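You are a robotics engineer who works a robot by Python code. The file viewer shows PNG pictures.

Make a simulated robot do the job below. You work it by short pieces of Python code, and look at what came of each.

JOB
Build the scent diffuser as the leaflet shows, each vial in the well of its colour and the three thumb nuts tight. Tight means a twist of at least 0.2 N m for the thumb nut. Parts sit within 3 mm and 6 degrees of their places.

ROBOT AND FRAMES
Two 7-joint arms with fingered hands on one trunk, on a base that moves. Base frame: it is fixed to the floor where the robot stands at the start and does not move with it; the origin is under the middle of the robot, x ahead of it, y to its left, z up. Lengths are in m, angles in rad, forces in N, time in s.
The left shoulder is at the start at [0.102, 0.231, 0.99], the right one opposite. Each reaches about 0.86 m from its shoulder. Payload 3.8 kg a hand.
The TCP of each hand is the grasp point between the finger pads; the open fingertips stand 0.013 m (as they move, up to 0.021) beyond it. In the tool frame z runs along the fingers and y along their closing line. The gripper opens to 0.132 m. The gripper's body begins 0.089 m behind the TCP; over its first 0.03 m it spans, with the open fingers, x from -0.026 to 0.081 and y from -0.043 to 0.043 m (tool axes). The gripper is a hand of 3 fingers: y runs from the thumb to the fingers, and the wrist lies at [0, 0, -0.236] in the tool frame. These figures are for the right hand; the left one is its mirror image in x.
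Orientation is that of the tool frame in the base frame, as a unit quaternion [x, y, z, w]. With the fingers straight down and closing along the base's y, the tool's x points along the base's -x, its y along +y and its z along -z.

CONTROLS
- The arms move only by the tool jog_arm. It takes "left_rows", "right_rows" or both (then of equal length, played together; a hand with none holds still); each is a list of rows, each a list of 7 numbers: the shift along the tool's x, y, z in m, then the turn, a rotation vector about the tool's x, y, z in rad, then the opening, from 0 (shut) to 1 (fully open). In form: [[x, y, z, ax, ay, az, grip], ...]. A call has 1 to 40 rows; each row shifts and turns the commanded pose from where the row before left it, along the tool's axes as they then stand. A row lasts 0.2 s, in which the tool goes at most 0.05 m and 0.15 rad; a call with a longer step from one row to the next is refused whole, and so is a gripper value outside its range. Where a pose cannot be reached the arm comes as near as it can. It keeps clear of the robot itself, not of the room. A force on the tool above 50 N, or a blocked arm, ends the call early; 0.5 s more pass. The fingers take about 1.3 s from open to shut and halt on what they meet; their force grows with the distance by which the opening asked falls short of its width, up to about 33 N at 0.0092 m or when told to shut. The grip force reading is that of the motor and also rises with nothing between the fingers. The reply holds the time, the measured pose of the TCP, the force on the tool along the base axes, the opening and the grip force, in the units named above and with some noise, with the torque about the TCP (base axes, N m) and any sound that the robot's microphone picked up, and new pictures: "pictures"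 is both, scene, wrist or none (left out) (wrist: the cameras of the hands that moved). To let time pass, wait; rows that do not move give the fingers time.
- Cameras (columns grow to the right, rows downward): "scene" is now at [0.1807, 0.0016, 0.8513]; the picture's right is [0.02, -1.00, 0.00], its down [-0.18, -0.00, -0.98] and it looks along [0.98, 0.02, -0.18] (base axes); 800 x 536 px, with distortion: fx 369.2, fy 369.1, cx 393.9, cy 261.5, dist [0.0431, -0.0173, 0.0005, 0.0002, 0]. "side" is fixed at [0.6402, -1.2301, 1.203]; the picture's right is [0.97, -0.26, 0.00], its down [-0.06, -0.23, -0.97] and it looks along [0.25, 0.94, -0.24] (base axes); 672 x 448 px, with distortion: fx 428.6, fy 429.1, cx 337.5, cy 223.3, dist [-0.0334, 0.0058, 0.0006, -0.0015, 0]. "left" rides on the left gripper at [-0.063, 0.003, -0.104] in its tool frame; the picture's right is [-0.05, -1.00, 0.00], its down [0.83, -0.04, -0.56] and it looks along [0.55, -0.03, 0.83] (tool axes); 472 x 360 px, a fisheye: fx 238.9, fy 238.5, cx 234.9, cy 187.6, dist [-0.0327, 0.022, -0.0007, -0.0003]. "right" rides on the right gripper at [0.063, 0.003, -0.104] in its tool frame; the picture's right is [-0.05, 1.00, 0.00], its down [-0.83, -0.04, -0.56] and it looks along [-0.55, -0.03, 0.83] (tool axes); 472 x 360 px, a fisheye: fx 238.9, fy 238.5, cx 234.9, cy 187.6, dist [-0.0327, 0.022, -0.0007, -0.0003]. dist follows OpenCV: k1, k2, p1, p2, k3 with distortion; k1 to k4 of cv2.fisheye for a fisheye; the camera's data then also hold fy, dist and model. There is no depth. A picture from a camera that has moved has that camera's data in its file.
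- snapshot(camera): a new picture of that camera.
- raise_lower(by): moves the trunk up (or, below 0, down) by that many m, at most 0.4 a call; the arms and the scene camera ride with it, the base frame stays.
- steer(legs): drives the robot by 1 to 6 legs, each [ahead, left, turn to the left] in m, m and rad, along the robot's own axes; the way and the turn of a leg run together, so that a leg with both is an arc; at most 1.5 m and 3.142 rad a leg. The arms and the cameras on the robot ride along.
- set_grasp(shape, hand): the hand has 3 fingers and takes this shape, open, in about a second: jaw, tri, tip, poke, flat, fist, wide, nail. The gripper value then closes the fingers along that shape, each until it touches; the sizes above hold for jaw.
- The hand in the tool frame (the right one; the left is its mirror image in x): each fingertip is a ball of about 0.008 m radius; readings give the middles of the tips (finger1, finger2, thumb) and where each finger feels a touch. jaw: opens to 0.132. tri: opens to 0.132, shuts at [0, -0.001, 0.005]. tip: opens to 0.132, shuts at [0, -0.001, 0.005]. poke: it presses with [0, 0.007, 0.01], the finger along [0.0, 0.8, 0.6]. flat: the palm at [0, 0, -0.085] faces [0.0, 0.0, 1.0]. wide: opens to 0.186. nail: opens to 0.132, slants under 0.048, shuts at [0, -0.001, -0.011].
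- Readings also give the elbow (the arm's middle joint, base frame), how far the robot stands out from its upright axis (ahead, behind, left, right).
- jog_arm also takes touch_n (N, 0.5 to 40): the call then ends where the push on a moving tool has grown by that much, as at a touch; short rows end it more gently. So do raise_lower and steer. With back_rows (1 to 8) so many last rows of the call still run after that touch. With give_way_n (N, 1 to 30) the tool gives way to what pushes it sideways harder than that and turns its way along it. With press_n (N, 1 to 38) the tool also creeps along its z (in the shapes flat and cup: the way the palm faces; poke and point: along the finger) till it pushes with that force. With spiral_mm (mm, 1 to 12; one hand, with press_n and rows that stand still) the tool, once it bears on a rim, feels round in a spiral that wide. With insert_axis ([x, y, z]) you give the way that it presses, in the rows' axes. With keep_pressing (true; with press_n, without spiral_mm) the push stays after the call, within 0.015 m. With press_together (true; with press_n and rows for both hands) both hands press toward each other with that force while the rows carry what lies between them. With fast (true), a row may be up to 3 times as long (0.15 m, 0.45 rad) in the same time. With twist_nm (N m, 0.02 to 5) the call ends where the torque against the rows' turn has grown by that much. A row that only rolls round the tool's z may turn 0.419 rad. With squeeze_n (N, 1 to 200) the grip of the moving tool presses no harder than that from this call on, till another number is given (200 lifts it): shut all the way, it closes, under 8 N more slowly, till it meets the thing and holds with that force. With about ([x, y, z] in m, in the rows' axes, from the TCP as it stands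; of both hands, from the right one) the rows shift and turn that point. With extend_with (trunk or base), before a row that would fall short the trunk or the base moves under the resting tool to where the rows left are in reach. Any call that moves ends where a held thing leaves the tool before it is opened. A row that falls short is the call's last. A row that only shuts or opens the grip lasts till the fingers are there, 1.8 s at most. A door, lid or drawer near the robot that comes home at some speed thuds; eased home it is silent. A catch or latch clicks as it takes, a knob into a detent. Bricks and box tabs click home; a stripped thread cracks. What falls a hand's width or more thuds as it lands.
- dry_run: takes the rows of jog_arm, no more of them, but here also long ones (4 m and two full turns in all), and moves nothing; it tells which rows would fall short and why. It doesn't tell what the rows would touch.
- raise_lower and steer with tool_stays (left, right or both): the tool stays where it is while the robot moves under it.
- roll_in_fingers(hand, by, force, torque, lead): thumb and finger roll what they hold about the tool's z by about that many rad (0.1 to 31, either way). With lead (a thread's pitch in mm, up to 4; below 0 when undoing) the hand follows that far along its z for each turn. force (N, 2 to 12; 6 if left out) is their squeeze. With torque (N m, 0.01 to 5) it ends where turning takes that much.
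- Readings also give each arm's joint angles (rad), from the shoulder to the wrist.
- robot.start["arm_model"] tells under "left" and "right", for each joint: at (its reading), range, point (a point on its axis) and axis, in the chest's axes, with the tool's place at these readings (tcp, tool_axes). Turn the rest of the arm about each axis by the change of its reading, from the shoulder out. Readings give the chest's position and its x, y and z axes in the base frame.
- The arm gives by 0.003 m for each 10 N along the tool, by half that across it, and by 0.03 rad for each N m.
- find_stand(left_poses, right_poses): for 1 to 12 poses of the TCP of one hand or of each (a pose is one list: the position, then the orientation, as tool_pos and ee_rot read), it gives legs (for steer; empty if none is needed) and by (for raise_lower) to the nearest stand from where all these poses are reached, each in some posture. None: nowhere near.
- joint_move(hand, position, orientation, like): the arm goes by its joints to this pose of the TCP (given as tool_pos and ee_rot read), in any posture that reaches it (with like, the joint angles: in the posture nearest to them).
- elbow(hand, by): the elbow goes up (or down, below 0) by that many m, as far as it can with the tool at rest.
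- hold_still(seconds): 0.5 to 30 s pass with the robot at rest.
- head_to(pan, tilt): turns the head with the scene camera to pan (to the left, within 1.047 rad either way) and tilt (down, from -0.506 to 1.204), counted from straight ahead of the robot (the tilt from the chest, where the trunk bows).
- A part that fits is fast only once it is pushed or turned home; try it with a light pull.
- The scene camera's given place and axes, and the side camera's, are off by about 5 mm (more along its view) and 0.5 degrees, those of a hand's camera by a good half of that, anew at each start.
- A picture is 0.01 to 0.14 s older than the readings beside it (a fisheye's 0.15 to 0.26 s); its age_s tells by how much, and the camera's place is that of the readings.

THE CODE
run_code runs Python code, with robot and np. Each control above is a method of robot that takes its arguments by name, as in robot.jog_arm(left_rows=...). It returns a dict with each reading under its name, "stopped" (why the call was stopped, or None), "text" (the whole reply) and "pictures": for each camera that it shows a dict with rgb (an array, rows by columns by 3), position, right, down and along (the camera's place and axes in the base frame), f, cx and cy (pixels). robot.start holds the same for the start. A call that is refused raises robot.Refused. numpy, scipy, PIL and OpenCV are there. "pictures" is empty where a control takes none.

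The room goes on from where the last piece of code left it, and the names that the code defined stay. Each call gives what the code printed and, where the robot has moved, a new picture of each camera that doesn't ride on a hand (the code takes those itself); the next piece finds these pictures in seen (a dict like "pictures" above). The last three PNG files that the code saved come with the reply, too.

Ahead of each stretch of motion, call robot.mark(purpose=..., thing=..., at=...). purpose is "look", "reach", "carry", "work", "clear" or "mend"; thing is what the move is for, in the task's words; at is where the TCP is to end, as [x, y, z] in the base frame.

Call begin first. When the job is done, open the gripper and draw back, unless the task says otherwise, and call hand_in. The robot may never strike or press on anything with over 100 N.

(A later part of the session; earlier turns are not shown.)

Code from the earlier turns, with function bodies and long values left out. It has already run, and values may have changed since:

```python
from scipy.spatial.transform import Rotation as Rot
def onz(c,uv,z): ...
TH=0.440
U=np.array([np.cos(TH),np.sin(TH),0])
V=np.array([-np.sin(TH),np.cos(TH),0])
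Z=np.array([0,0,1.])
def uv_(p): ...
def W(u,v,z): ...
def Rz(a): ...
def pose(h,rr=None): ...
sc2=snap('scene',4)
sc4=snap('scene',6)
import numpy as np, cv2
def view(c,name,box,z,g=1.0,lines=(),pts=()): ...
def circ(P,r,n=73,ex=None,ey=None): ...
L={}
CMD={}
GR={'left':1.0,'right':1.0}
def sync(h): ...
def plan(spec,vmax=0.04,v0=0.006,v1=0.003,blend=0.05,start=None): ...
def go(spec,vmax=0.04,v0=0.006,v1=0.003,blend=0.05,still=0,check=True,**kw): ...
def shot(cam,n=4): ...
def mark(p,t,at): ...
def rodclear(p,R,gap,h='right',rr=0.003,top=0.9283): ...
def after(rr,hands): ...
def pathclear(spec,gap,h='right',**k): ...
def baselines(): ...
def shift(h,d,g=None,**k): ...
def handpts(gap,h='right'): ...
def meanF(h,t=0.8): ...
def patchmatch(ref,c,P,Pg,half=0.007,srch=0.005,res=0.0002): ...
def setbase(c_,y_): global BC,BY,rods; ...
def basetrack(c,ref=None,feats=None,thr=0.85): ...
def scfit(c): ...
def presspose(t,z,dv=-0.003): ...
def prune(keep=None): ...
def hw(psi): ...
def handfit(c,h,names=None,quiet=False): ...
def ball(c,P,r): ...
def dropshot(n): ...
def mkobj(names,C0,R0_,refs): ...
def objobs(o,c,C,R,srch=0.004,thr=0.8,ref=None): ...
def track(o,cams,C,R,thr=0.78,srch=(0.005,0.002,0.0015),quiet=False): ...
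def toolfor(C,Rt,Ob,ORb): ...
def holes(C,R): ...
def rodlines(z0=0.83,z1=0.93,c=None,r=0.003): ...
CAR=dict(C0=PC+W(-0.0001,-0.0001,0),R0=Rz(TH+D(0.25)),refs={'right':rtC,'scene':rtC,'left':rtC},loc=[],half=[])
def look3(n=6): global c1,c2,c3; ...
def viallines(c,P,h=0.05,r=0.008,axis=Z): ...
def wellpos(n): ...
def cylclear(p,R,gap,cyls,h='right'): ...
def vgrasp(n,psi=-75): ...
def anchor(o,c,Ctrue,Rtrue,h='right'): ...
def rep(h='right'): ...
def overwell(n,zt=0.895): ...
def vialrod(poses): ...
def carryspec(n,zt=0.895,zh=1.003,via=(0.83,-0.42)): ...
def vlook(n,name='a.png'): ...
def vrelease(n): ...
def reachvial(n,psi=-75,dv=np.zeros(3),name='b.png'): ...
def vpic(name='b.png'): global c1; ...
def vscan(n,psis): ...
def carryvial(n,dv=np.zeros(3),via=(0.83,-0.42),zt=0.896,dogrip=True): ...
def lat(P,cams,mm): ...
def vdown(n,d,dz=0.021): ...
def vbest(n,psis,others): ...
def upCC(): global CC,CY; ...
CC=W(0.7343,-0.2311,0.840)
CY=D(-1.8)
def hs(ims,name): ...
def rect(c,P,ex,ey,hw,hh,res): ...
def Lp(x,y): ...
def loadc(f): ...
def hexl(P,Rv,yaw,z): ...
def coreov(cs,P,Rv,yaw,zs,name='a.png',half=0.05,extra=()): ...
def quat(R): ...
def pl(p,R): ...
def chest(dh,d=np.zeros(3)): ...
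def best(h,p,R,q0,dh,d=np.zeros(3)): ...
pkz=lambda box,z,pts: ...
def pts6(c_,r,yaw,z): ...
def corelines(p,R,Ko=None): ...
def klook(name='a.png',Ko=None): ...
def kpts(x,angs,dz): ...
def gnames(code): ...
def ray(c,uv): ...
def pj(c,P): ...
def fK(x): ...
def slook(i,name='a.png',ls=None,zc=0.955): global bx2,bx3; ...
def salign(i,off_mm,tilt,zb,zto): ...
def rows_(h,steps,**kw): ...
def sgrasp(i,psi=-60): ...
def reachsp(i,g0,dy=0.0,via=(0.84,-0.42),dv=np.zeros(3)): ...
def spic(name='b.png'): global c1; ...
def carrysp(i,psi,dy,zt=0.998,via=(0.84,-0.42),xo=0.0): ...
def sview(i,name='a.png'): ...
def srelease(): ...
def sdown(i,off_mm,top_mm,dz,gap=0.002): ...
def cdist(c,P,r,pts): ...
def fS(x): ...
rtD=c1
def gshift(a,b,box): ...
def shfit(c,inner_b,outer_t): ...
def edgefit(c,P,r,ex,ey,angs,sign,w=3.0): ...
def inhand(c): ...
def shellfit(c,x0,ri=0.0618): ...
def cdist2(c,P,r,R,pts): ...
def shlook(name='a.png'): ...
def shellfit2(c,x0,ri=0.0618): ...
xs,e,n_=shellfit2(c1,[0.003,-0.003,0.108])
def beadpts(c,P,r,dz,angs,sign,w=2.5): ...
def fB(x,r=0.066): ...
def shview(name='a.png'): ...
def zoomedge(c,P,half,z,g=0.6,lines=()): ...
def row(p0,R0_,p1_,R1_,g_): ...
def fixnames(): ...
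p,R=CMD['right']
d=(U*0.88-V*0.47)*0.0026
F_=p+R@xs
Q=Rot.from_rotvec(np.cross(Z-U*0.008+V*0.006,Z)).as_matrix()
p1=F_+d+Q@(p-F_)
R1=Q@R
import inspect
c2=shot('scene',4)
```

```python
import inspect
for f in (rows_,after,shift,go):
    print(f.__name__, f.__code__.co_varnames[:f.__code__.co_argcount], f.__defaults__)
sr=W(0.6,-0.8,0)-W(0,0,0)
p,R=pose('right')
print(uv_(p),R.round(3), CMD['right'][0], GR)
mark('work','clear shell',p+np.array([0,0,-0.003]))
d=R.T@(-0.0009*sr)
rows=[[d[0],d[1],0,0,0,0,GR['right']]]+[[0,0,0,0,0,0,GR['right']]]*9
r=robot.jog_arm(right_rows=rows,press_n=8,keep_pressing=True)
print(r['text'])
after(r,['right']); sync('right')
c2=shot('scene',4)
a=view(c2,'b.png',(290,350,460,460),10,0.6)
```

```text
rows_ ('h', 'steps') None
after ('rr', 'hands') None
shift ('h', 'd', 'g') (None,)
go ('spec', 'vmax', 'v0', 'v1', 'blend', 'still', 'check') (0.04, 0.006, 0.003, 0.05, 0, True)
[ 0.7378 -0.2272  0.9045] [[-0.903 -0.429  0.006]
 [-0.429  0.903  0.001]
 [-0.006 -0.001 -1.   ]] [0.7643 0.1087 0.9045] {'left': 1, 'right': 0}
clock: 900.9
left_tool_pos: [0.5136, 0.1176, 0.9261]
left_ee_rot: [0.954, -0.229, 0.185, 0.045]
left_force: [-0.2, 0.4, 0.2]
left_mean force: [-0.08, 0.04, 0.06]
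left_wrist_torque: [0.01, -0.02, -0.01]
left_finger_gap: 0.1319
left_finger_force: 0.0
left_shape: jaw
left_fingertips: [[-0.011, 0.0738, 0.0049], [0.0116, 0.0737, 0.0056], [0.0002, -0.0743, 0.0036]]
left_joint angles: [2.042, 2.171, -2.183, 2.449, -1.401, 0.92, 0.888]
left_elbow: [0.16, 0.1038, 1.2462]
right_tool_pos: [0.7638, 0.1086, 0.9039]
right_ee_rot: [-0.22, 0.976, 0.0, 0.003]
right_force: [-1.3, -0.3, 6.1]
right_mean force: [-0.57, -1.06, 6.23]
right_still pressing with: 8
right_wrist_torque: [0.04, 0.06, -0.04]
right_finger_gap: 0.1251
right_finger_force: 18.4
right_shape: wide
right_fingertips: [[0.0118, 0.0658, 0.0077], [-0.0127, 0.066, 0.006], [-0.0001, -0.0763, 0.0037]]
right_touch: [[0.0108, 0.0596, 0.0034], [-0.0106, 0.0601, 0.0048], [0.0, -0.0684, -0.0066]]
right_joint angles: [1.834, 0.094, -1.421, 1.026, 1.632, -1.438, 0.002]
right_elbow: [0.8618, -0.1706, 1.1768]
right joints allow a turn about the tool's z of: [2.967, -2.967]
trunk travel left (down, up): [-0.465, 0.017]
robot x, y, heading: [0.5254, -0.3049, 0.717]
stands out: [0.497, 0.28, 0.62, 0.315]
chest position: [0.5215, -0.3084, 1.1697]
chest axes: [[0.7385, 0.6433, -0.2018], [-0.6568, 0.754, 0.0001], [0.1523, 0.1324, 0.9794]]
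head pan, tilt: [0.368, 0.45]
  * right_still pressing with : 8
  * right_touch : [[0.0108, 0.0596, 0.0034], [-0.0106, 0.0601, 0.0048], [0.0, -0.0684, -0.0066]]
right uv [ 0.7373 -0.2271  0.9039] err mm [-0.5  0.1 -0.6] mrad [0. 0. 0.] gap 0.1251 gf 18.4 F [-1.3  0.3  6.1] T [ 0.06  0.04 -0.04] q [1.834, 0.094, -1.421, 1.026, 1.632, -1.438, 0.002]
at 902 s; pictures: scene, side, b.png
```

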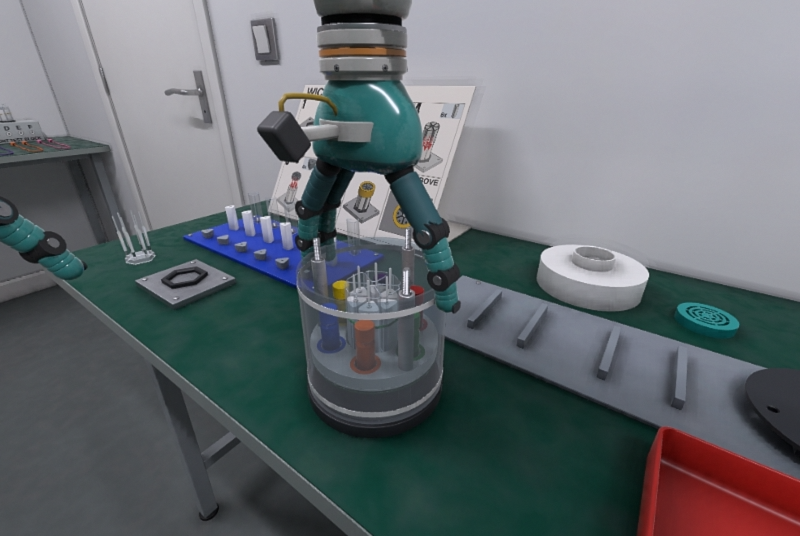

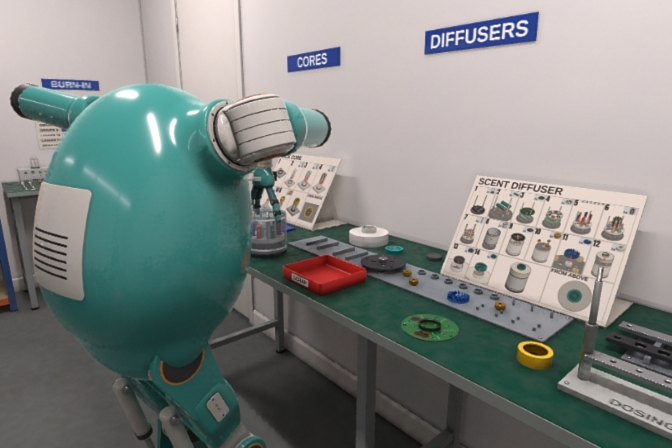

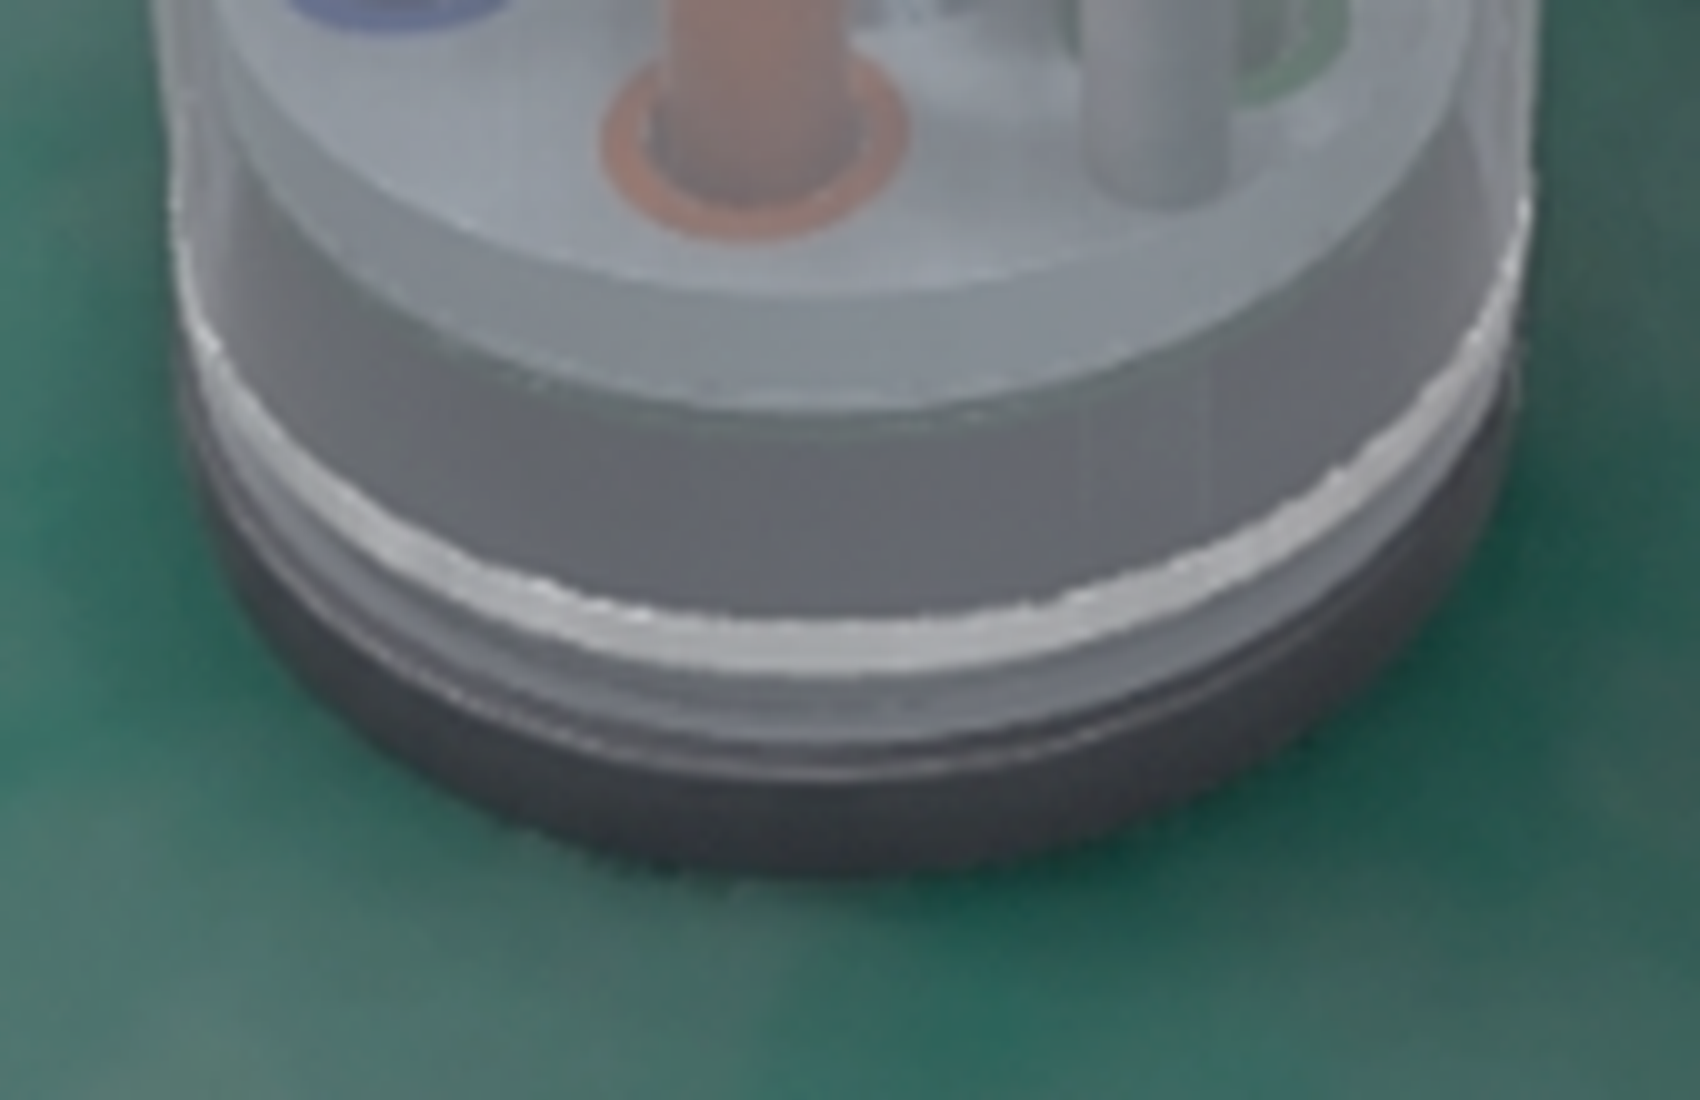

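```python
rows=[[0,0,0,0,0,0,GR['right']]]*8
r=robot.jog_arm(right_rows=rows,press_n=20,keep_pressing=True)
print('\n'.join(l for l in r['text'].split('\n') if not l.startswith('left')))
after(r,['right']); sync('right')
c2=shot('scene',4)
a=view(c2,'b.png',(290,350,460,460),10,0.6)
```

```text
clock: 908.0
right_tool_pos: [0.7624, 0.1087, 0.9008]
right_ee_rot: [-0.219, 0.976, 0.001, 0.004]
right_force: [-0.6, -3.5, 16.7]
right_mean force: [-0.89, -2.87, 16.15]
right_still pressing with: 20
right_wrist_torque: [0.06, -0.02, -0.06]
right_finger_gap: 0.1246
right_finger_force: 17.8
right_shape: wide
right_fingertips: [[0.0123, 0.0661, 0.0066], [-0.0127, 0.066, 0.006], [-0.0001, -0.0763, 0.0037]]
right_touch: [[0.0102, 0.0605, 0.0015], [-0.0104, 0.0596, 0.0049], [-0.0006, -0.0682, -0.0082]]
right_joint angles: [1.831, 0.091, -1.422, 1.025, 1.627, -1.436, 0.003]
right_elbow: [0.8614, -0.1726, 1.1774]
right joints allow a turn about the tool's z of: [2.967, -2.967]
trunk travel left (down, up): [-0.465, 0.017]
robot x, y, heading: [0.5254, -0.3049, 0.717]
stands out: [0.496, 0.28, 0.62, 0.316]
chest position: [0.5206, -0.3085, 1.1694]
chest axes: [[0.7386, 0.6435, -0.2009], [-0.6568, 0.754, 0.0005], [0.1518, 0.1316, 0.9796]]
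head pan, tilt: [0.368, 0.45]
  * right_still pressing with : 20
  * right_touch : [[0.0102, 0.0605, 0.0015], [-0.0104, 0.0596, 0.0049], [-0.0006, -0.0682, -0.0082]]
right uv [ 0.7361 -0.2264  0.9008] err mm [-1.2  0.7 -3.1] mrad [ 2. -2. -2.] gap 0.1246 gf 17.8 F [-2.  -2.9 16.7] T [ 0.05 -0.04 -0.06] q [1.831, 0.091, -1.422, 1.025, 1.627, -1.436, 0.003]
at 909 s; pictures: scene, side, b.png
```

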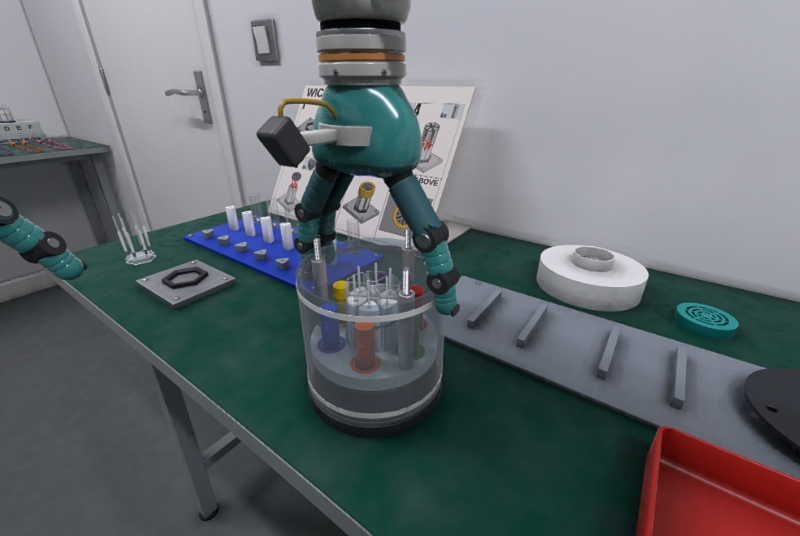

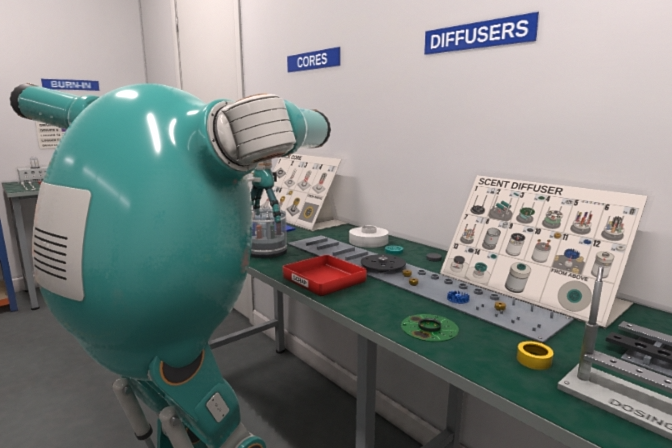

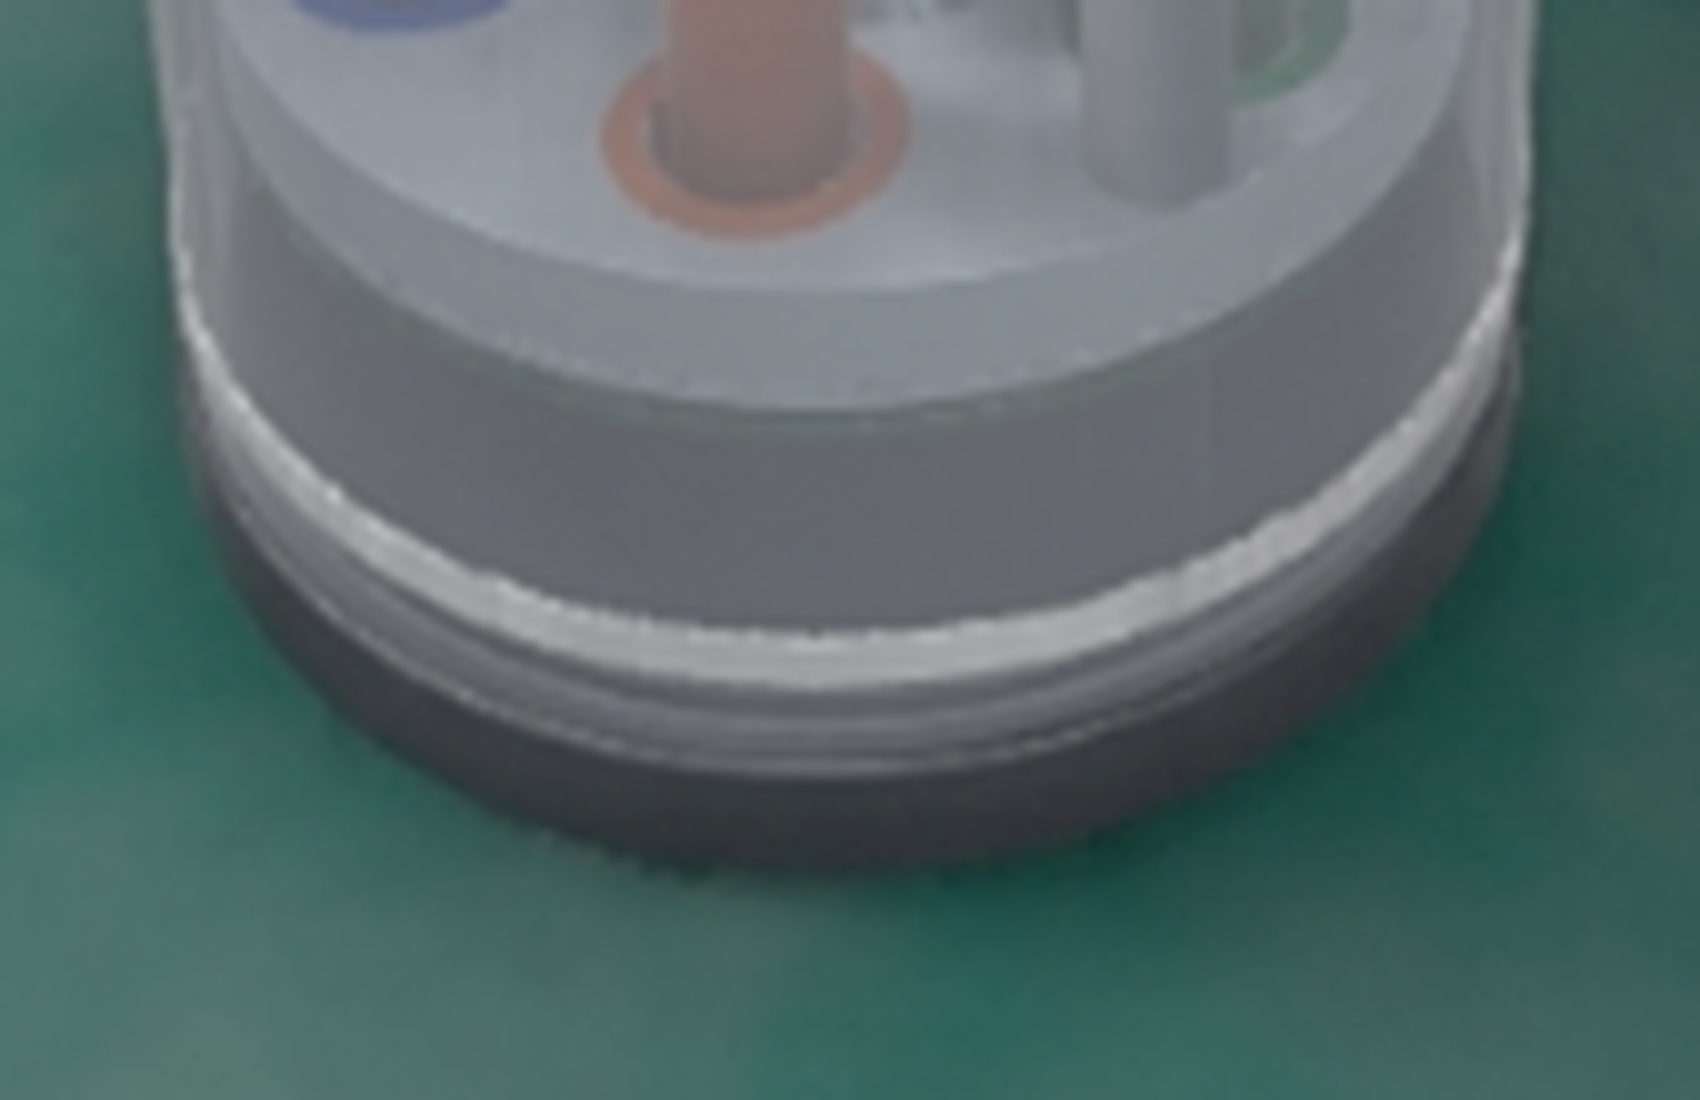

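```python
c20=c2
rows=[[0,0,0,0,0,0,GR['right']]]*7
r=robot.jog_arm(right_rows=rows,press_n=28,keep_pressing=True)
print('\n'.join(l for l in r['text'].split('\n') if not l.startswith('left')))
after(r,['right']); sync('right')
c2=shot('scene',4)
a=view(c2,'b.png',(290,350,460,460),10,0.6)
```

```text
clock: 914.8
right_tool_pos: [0.7632, 0.1085, 0.8965]
right_ee_rot: [-0.217, 0.976, -0.003, 0.006]
right_force: [-1.0, -7.2, 24.6]
right_mean force: [-1.6, -5.3, 23.52]
right_still pressing with: 28
right_wrist_torque: [-0.2, -0.16, -0.13]
right_finger_gap: 0.1244
right_finger_force: 18.3
right_shape: wide
right_fingertips: [[0.0123, 0.0661, 0.0066], [-0.0127, 0.066, 0.006], [-0.0001, -0.0763, 0.0037]]
right_touch: [[0.01, 0.0613, 0.004], [-0.0103, 0.0611, 0.0053], [0.0003, -0.068, -0.0109]]
right_joint angles: [1.826, 0.077, -1.426, 1.004, 1.623, -1.442, -0.003]
right_elbow: [0.8569, -0.1704, 1.1732]
right joints allow a turn about the tool's z of: [2.967, -2.967]
trunk travel left (down, up): [-0.465, 0.017]
robot x, y, heading: [0.5254, -0.305, 0.717]
stands out: [0.496, 0.28, 0.619, 0.317]
chest position: [0.5212, -0.3091, 1.1696]
chest axes: [[0.7387, 0.6436, -0.2001], [-0.6568, 0.7541, 0.0008], [0.1514, 0.1309, 0.9798]]
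head pan, tilt: [0.368, 0.45]
  * right_still pressing with : 28
  * right_touch : [[0.01, 0.0613, 0.004], [-0.0103, 0.0611, 0.0053], [0.0003, -0.068, -0.0109]]
right uv [ 0.7367 -0.2269  0.8965] err mm [ 0.6 -0.5 -4.3] mrad [-9. -2. -4.] gap 0.1244 gf 18.3 F [-4.  -6.1 24.6] T [-0.25 -0.06 -0.13] q [1.826, 0.077, -1.426, 1.004, 1.623, -1.442, -0.003]
at 916 s; pictures: scene, side, b.png
```

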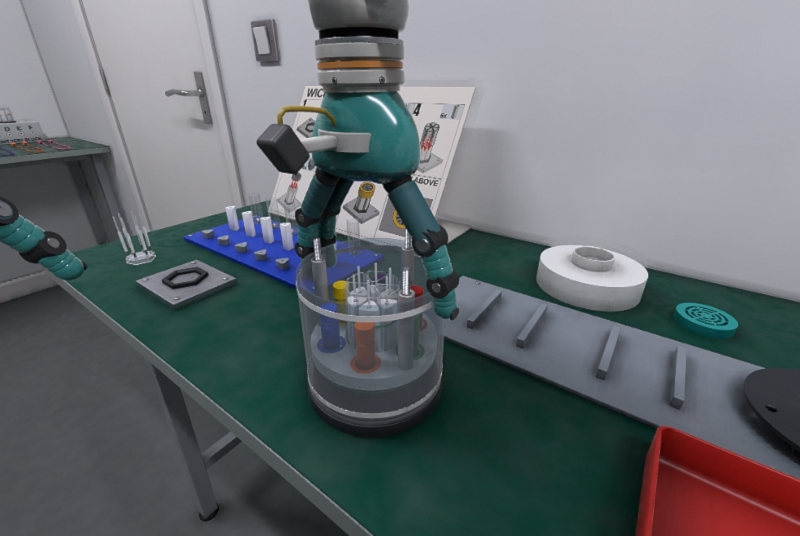

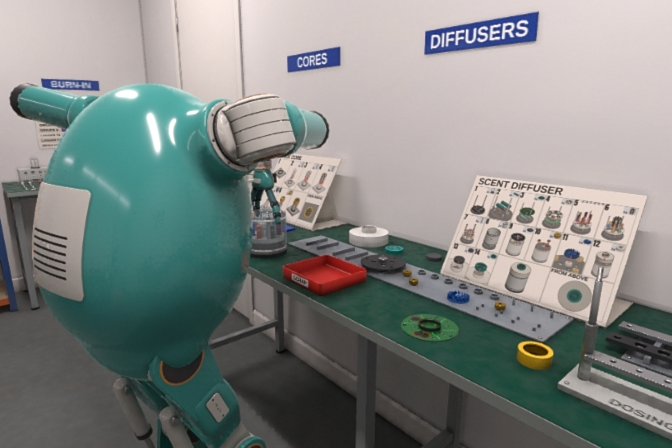

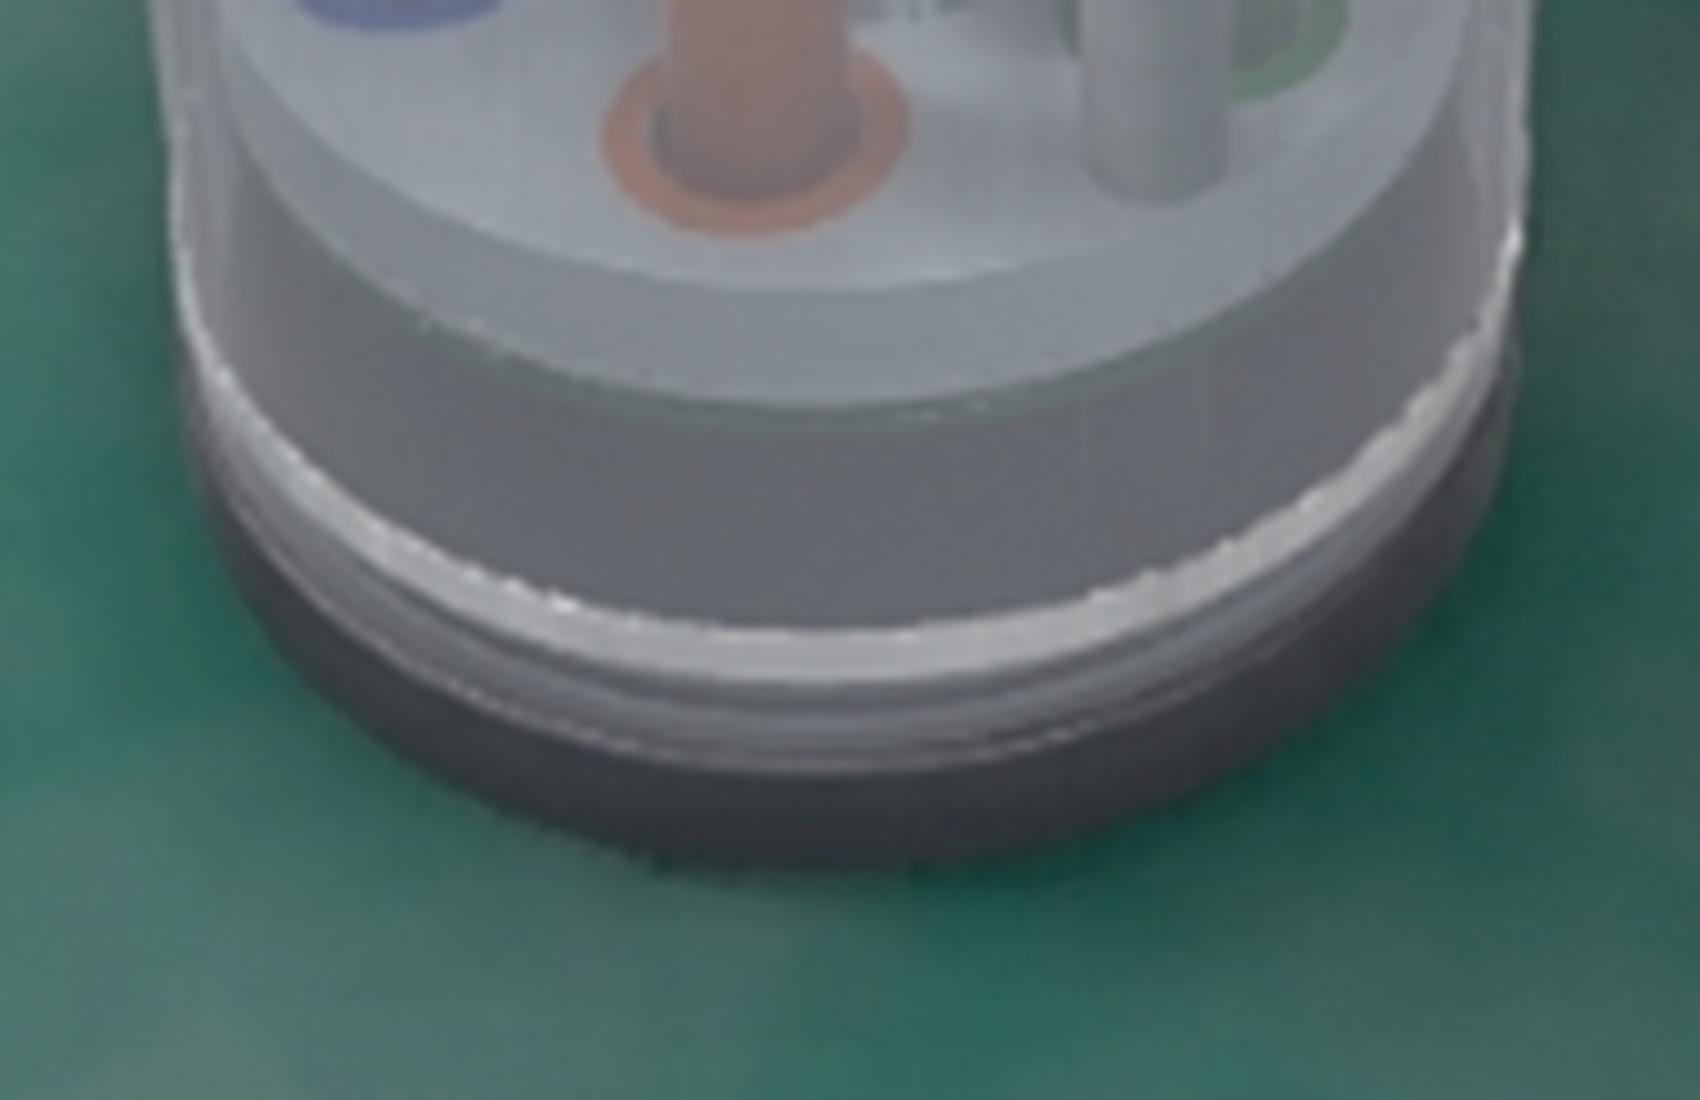

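```python
p,R=pose('right')
mark('clear','clear shell',p+np.array([0,0,0.008]))
rows=[[0,0,-0.0025,0,0,0,0],[0,0,-0.002,0,0,0,0.80],[0,0,-0.003,0,0,0,0.88],[0,0,-0.003,0,0,0,0.88]]
r=robot.jog_arm(right_rows=rows)
GR['right']=0.88
after(r,['right']); sync('right')
print(r['right_fingertips'])
look3()
a=view(c2,'a.png',(280,220,480,460),6,0.7)
for nm in ('rtD','sc4','sc2','sc3','scW'):
    c=globals()[nm]; print(nm,uv_(np.array(c['position'])),pj(c,W(0.912,-0.579,0.802)))
a=view(rtD,'b.png',(0,0,472,360),4,0.6)
```

```text
right uv [ 0.7383 -0.226   0.8959] err mm [ 1.5  0.9 -0.6] mrad [7. 3. 4.] gap 0.1635 gf 0.0 F [-0.5  0.2 -0.5] T [-0.01  0.04  0.  ] q [1.819, 0.084, -1.421, 1.016, 1.614, -1.435, -0.002]
[[0.0122, 0.0883, -0.0048], [-0.0124, 0.0904, -0.0046], [-0.0003, -0.0905, -0.0062]]
rtD [ 0.6615 -0.723   1.0614] [[333.063  226.3208]]
sc4 [ 0.6365 -0.4892  1.0467] [[329.9151 340.4859]]
sc2 [ 0.5263 -0.4476  1.077 ] [[623.5238 465.8351]]
sc3 [ 0.6476 -0.4145  1.0773] [[732.9404 598.9582]]
scW [ 0.5243 -0.4125  1.0723] [[898.4813 559.3962]]
at 921 s; pictures: scene, side, a.png, b.png
```

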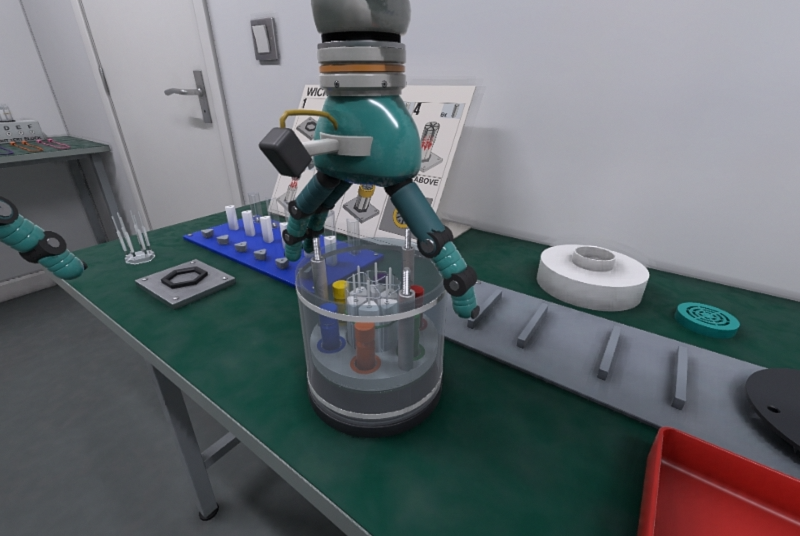

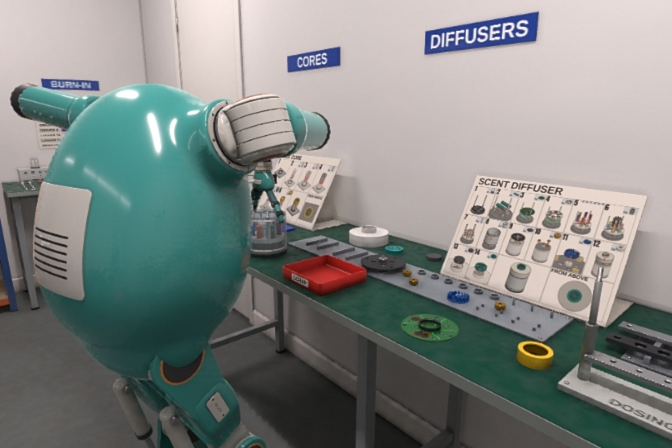

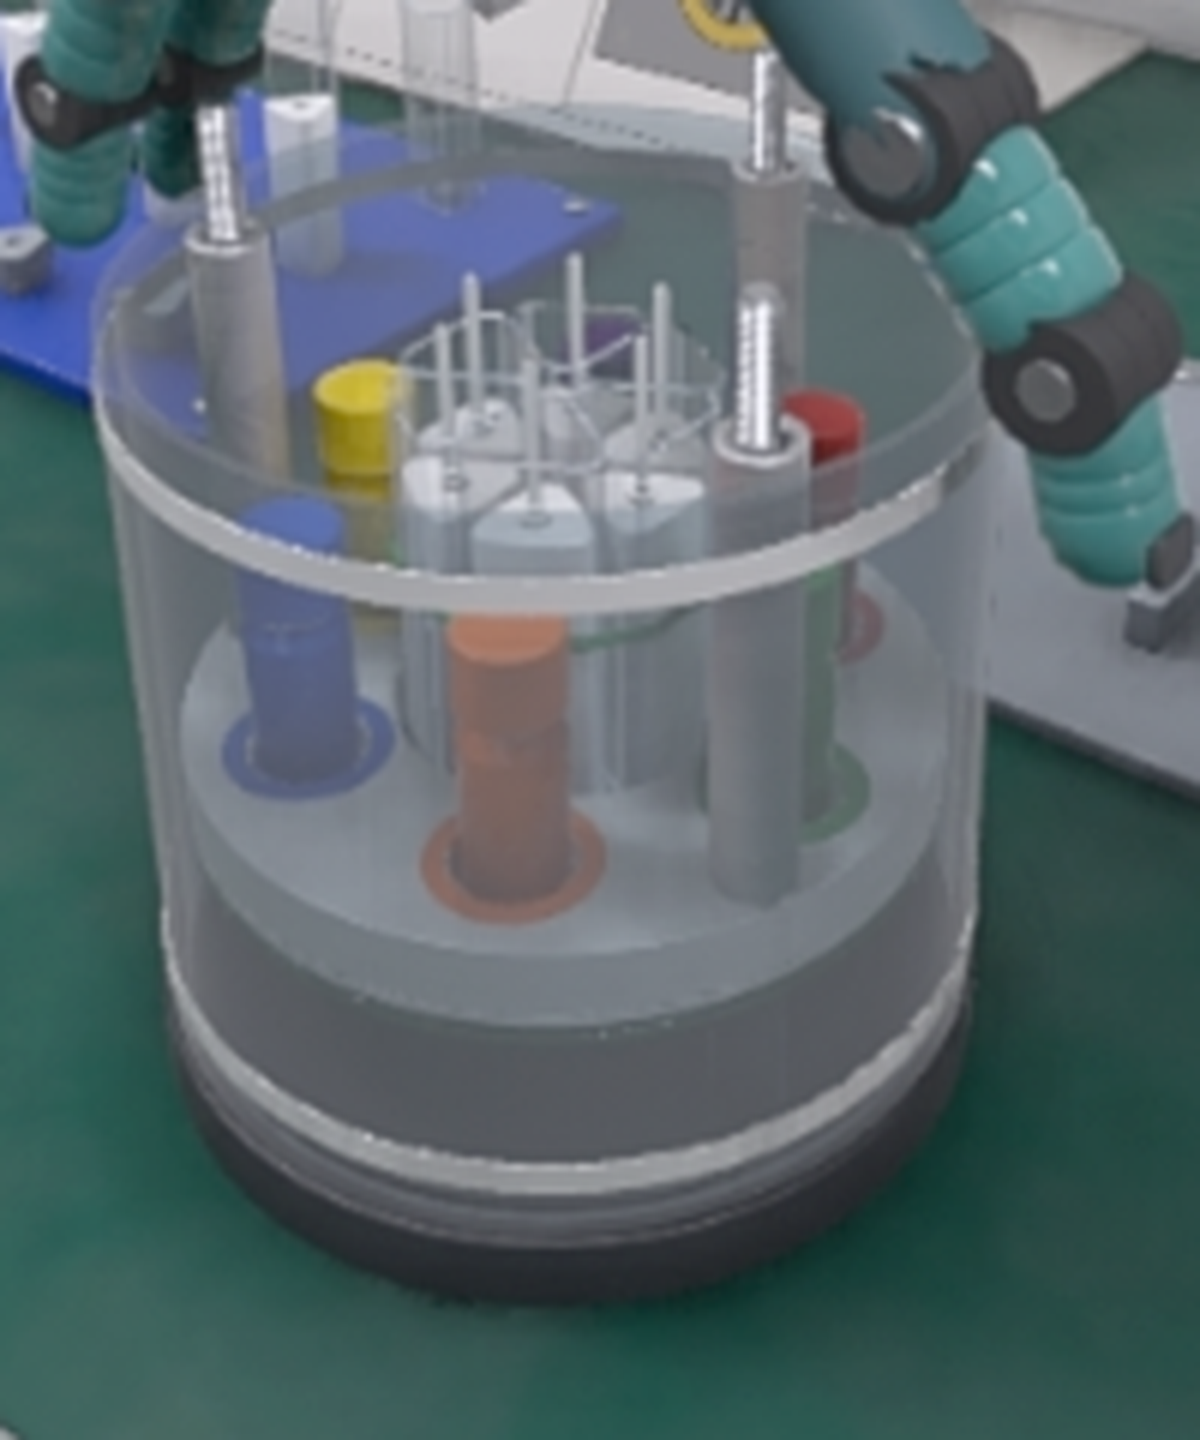

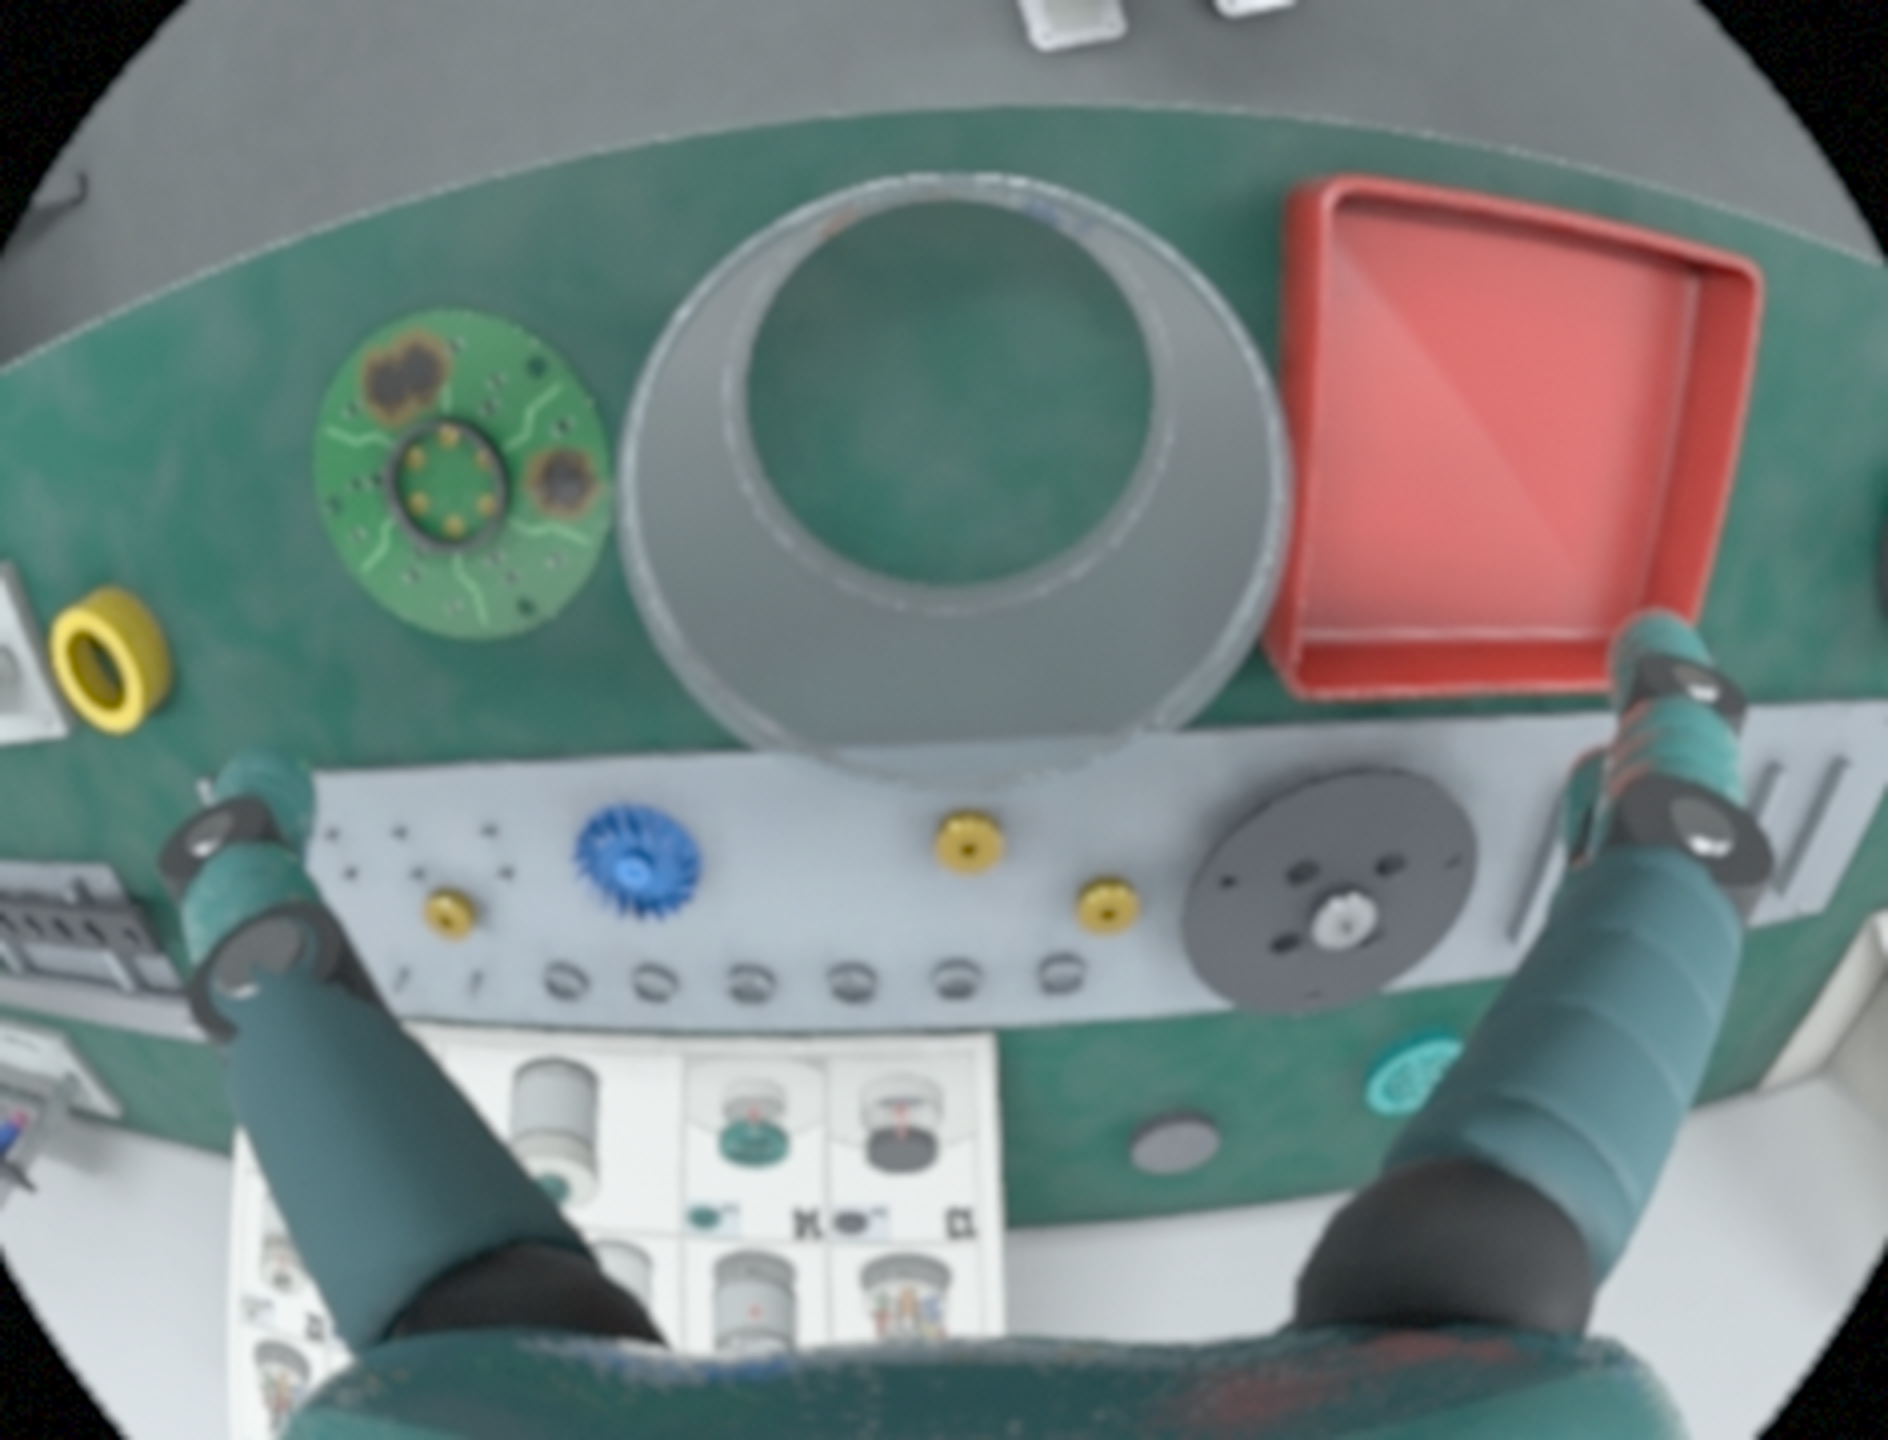

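```python
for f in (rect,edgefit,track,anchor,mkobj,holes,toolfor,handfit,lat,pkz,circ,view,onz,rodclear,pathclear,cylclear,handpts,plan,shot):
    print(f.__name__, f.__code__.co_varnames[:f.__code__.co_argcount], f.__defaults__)
print({k:np.round(uv_(np.array(v)),4).tolist() for k,v in L.items() if k.startswith('d')})
a=view(sc4,'a.png',(250,280,410,400),11,0.5)
a=view(sc2,'b.png',(545,410,705,520),11,0.5)
print(track(CAR,[c2],CC,Rz(TH+CY)))
```

```text
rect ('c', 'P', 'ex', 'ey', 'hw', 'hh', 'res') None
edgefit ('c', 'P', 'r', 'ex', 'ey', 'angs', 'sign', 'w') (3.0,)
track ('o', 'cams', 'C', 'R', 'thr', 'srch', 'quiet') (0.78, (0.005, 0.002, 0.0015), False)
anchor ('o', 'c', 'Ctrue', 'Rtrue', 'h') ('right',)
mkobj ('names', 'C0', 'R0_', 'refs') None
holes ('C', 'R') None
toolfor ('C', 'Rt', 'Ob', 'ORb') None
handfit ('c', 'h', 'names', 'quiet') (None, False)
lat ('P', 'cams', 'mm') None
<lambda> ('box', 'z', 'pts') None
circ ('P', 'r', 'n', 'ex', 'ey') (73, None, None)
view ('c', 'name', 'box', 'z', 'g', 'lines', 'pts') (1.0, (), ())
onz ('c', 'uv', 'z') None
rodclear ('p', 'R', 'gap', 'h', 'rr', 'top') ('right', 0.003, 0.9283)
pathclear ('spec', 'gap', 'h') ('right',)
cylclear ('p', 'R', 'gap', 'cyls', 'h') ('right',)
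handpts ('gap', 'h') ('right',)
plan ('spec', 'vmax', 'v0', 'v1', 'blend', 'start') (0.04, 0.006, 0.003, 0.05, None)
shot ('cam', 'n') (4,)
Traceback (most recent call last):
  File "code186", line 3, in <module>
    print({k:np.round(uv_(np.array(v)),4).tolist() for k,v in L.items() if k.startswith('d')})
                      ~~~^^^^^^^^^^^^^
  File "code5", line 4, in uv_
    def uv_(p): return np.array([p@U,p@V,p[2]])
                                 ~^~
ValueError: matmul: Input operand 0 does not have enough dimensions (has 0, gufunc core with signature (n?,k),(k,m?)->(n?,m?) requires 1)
at 921 s; pictures: none, as the robot has not moved
```

```python
print([k for k in L])
print(L['dhA'])
a=view(sc4,'a.png',(250,280,410,400),11,0.5)
a=view(sc2,'b.png',(545,410,705,520),11,0.5)
print(track(CAR,[c2],CC,Rz(TH+CY)))
print(uv_(CC),CY)
```

```text
['w_yel', 'w_pur', 'w_red', 'w_grn', 'w_ora', 'w_blu', 'chA', 'chB', 'chC', 'dhA', 'dhB', 'dhC', 'dhD', 'dhE', 'scr_fr', 'grille', 'nut1', 'nut2', 'hex', 'bluescr', 'lf0', 'lf1', 'lf2', 'lf3', 'lf4', 'lf5', 'lf6', 'lf7', 'lf8', 'lf9', 'lf10', 'rodA', 'rodB', 'rodC', 'lfb0', 'lfb1', 'lfb2', 'lfb3', 'lfb4', 'lfb5', 'nut3', 'imp', 'bad0', 'bad1', 'bad2', 'bad3', 'colA', 'colB', 'colC', 'hexs', 'hexs2', 'tri1', 'tri3', 'wk1', 'bluescr2', 'tx0', 'tx3', 'tx5', 'tx6', 'tx7', 'pb0', 'pb1', 'pb2', 'pb3', 'pb4', 'pb5', 'pb6', 'pb7', 'pb8', 'pb9', 'pb10', 'pb11', 'pb12', 'pb13', 'pb14', 'pb15', 'pb16', 'pb17', 'pb18', 'pb19', 'pb20', 'pb21']
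{'P': array([ 1.0348, -0.0985,  0.8013]), 'ref': 'sc4', 'half': 0.009, 'ax': (array([ 0.4259, -0.9048, -0.    ]), array([-0.9048, -0.4259, -0.    ])), 'obs': {'sc4': array([286.114 , 371.6761]), 'sc1': array([441.5885, 311.9047]), 'sc2': array([573.4017, 468.4093]), 'lf5': array([388.1908, 108.2448]), 'rt22': array([271.5345, 255.172 ]), 'rt71': array([146.1197, 209.3911])}, 'grp': 'deck', 'man': False, 'live': True, 'sd': array([0.0007, 0.0004, 0.0008])}
numpy/_core/fromnumeric.py:3860: RuntimeWarning: Mean of empty slice.
  return _methods._mean(a, axis=axis, dtype=dtype,
numpy/_core/_methods.py:144: RuntimeWarning: invalid value encountered in scalar divide
  ret = ret.dtype.type(ret / rcount)
[] med res nan C [ 0.7343 -0.2311  0.84  ] rot deg (u,v,z) [ 0.   0.  -1.8]
(array([0.7628, 0.1037, 0.84  ]), array([[ 0.9177, -0.3973,  0.    ],
       [ 0.3973,  0.9177,  0.    ],
       [ 0.    ,  0.    ,  1.    ]]))
[ 0.7343 -0.2311  0.84  ] -0.031415926535897934
at 921 s; pictures: a.png, b.png
```

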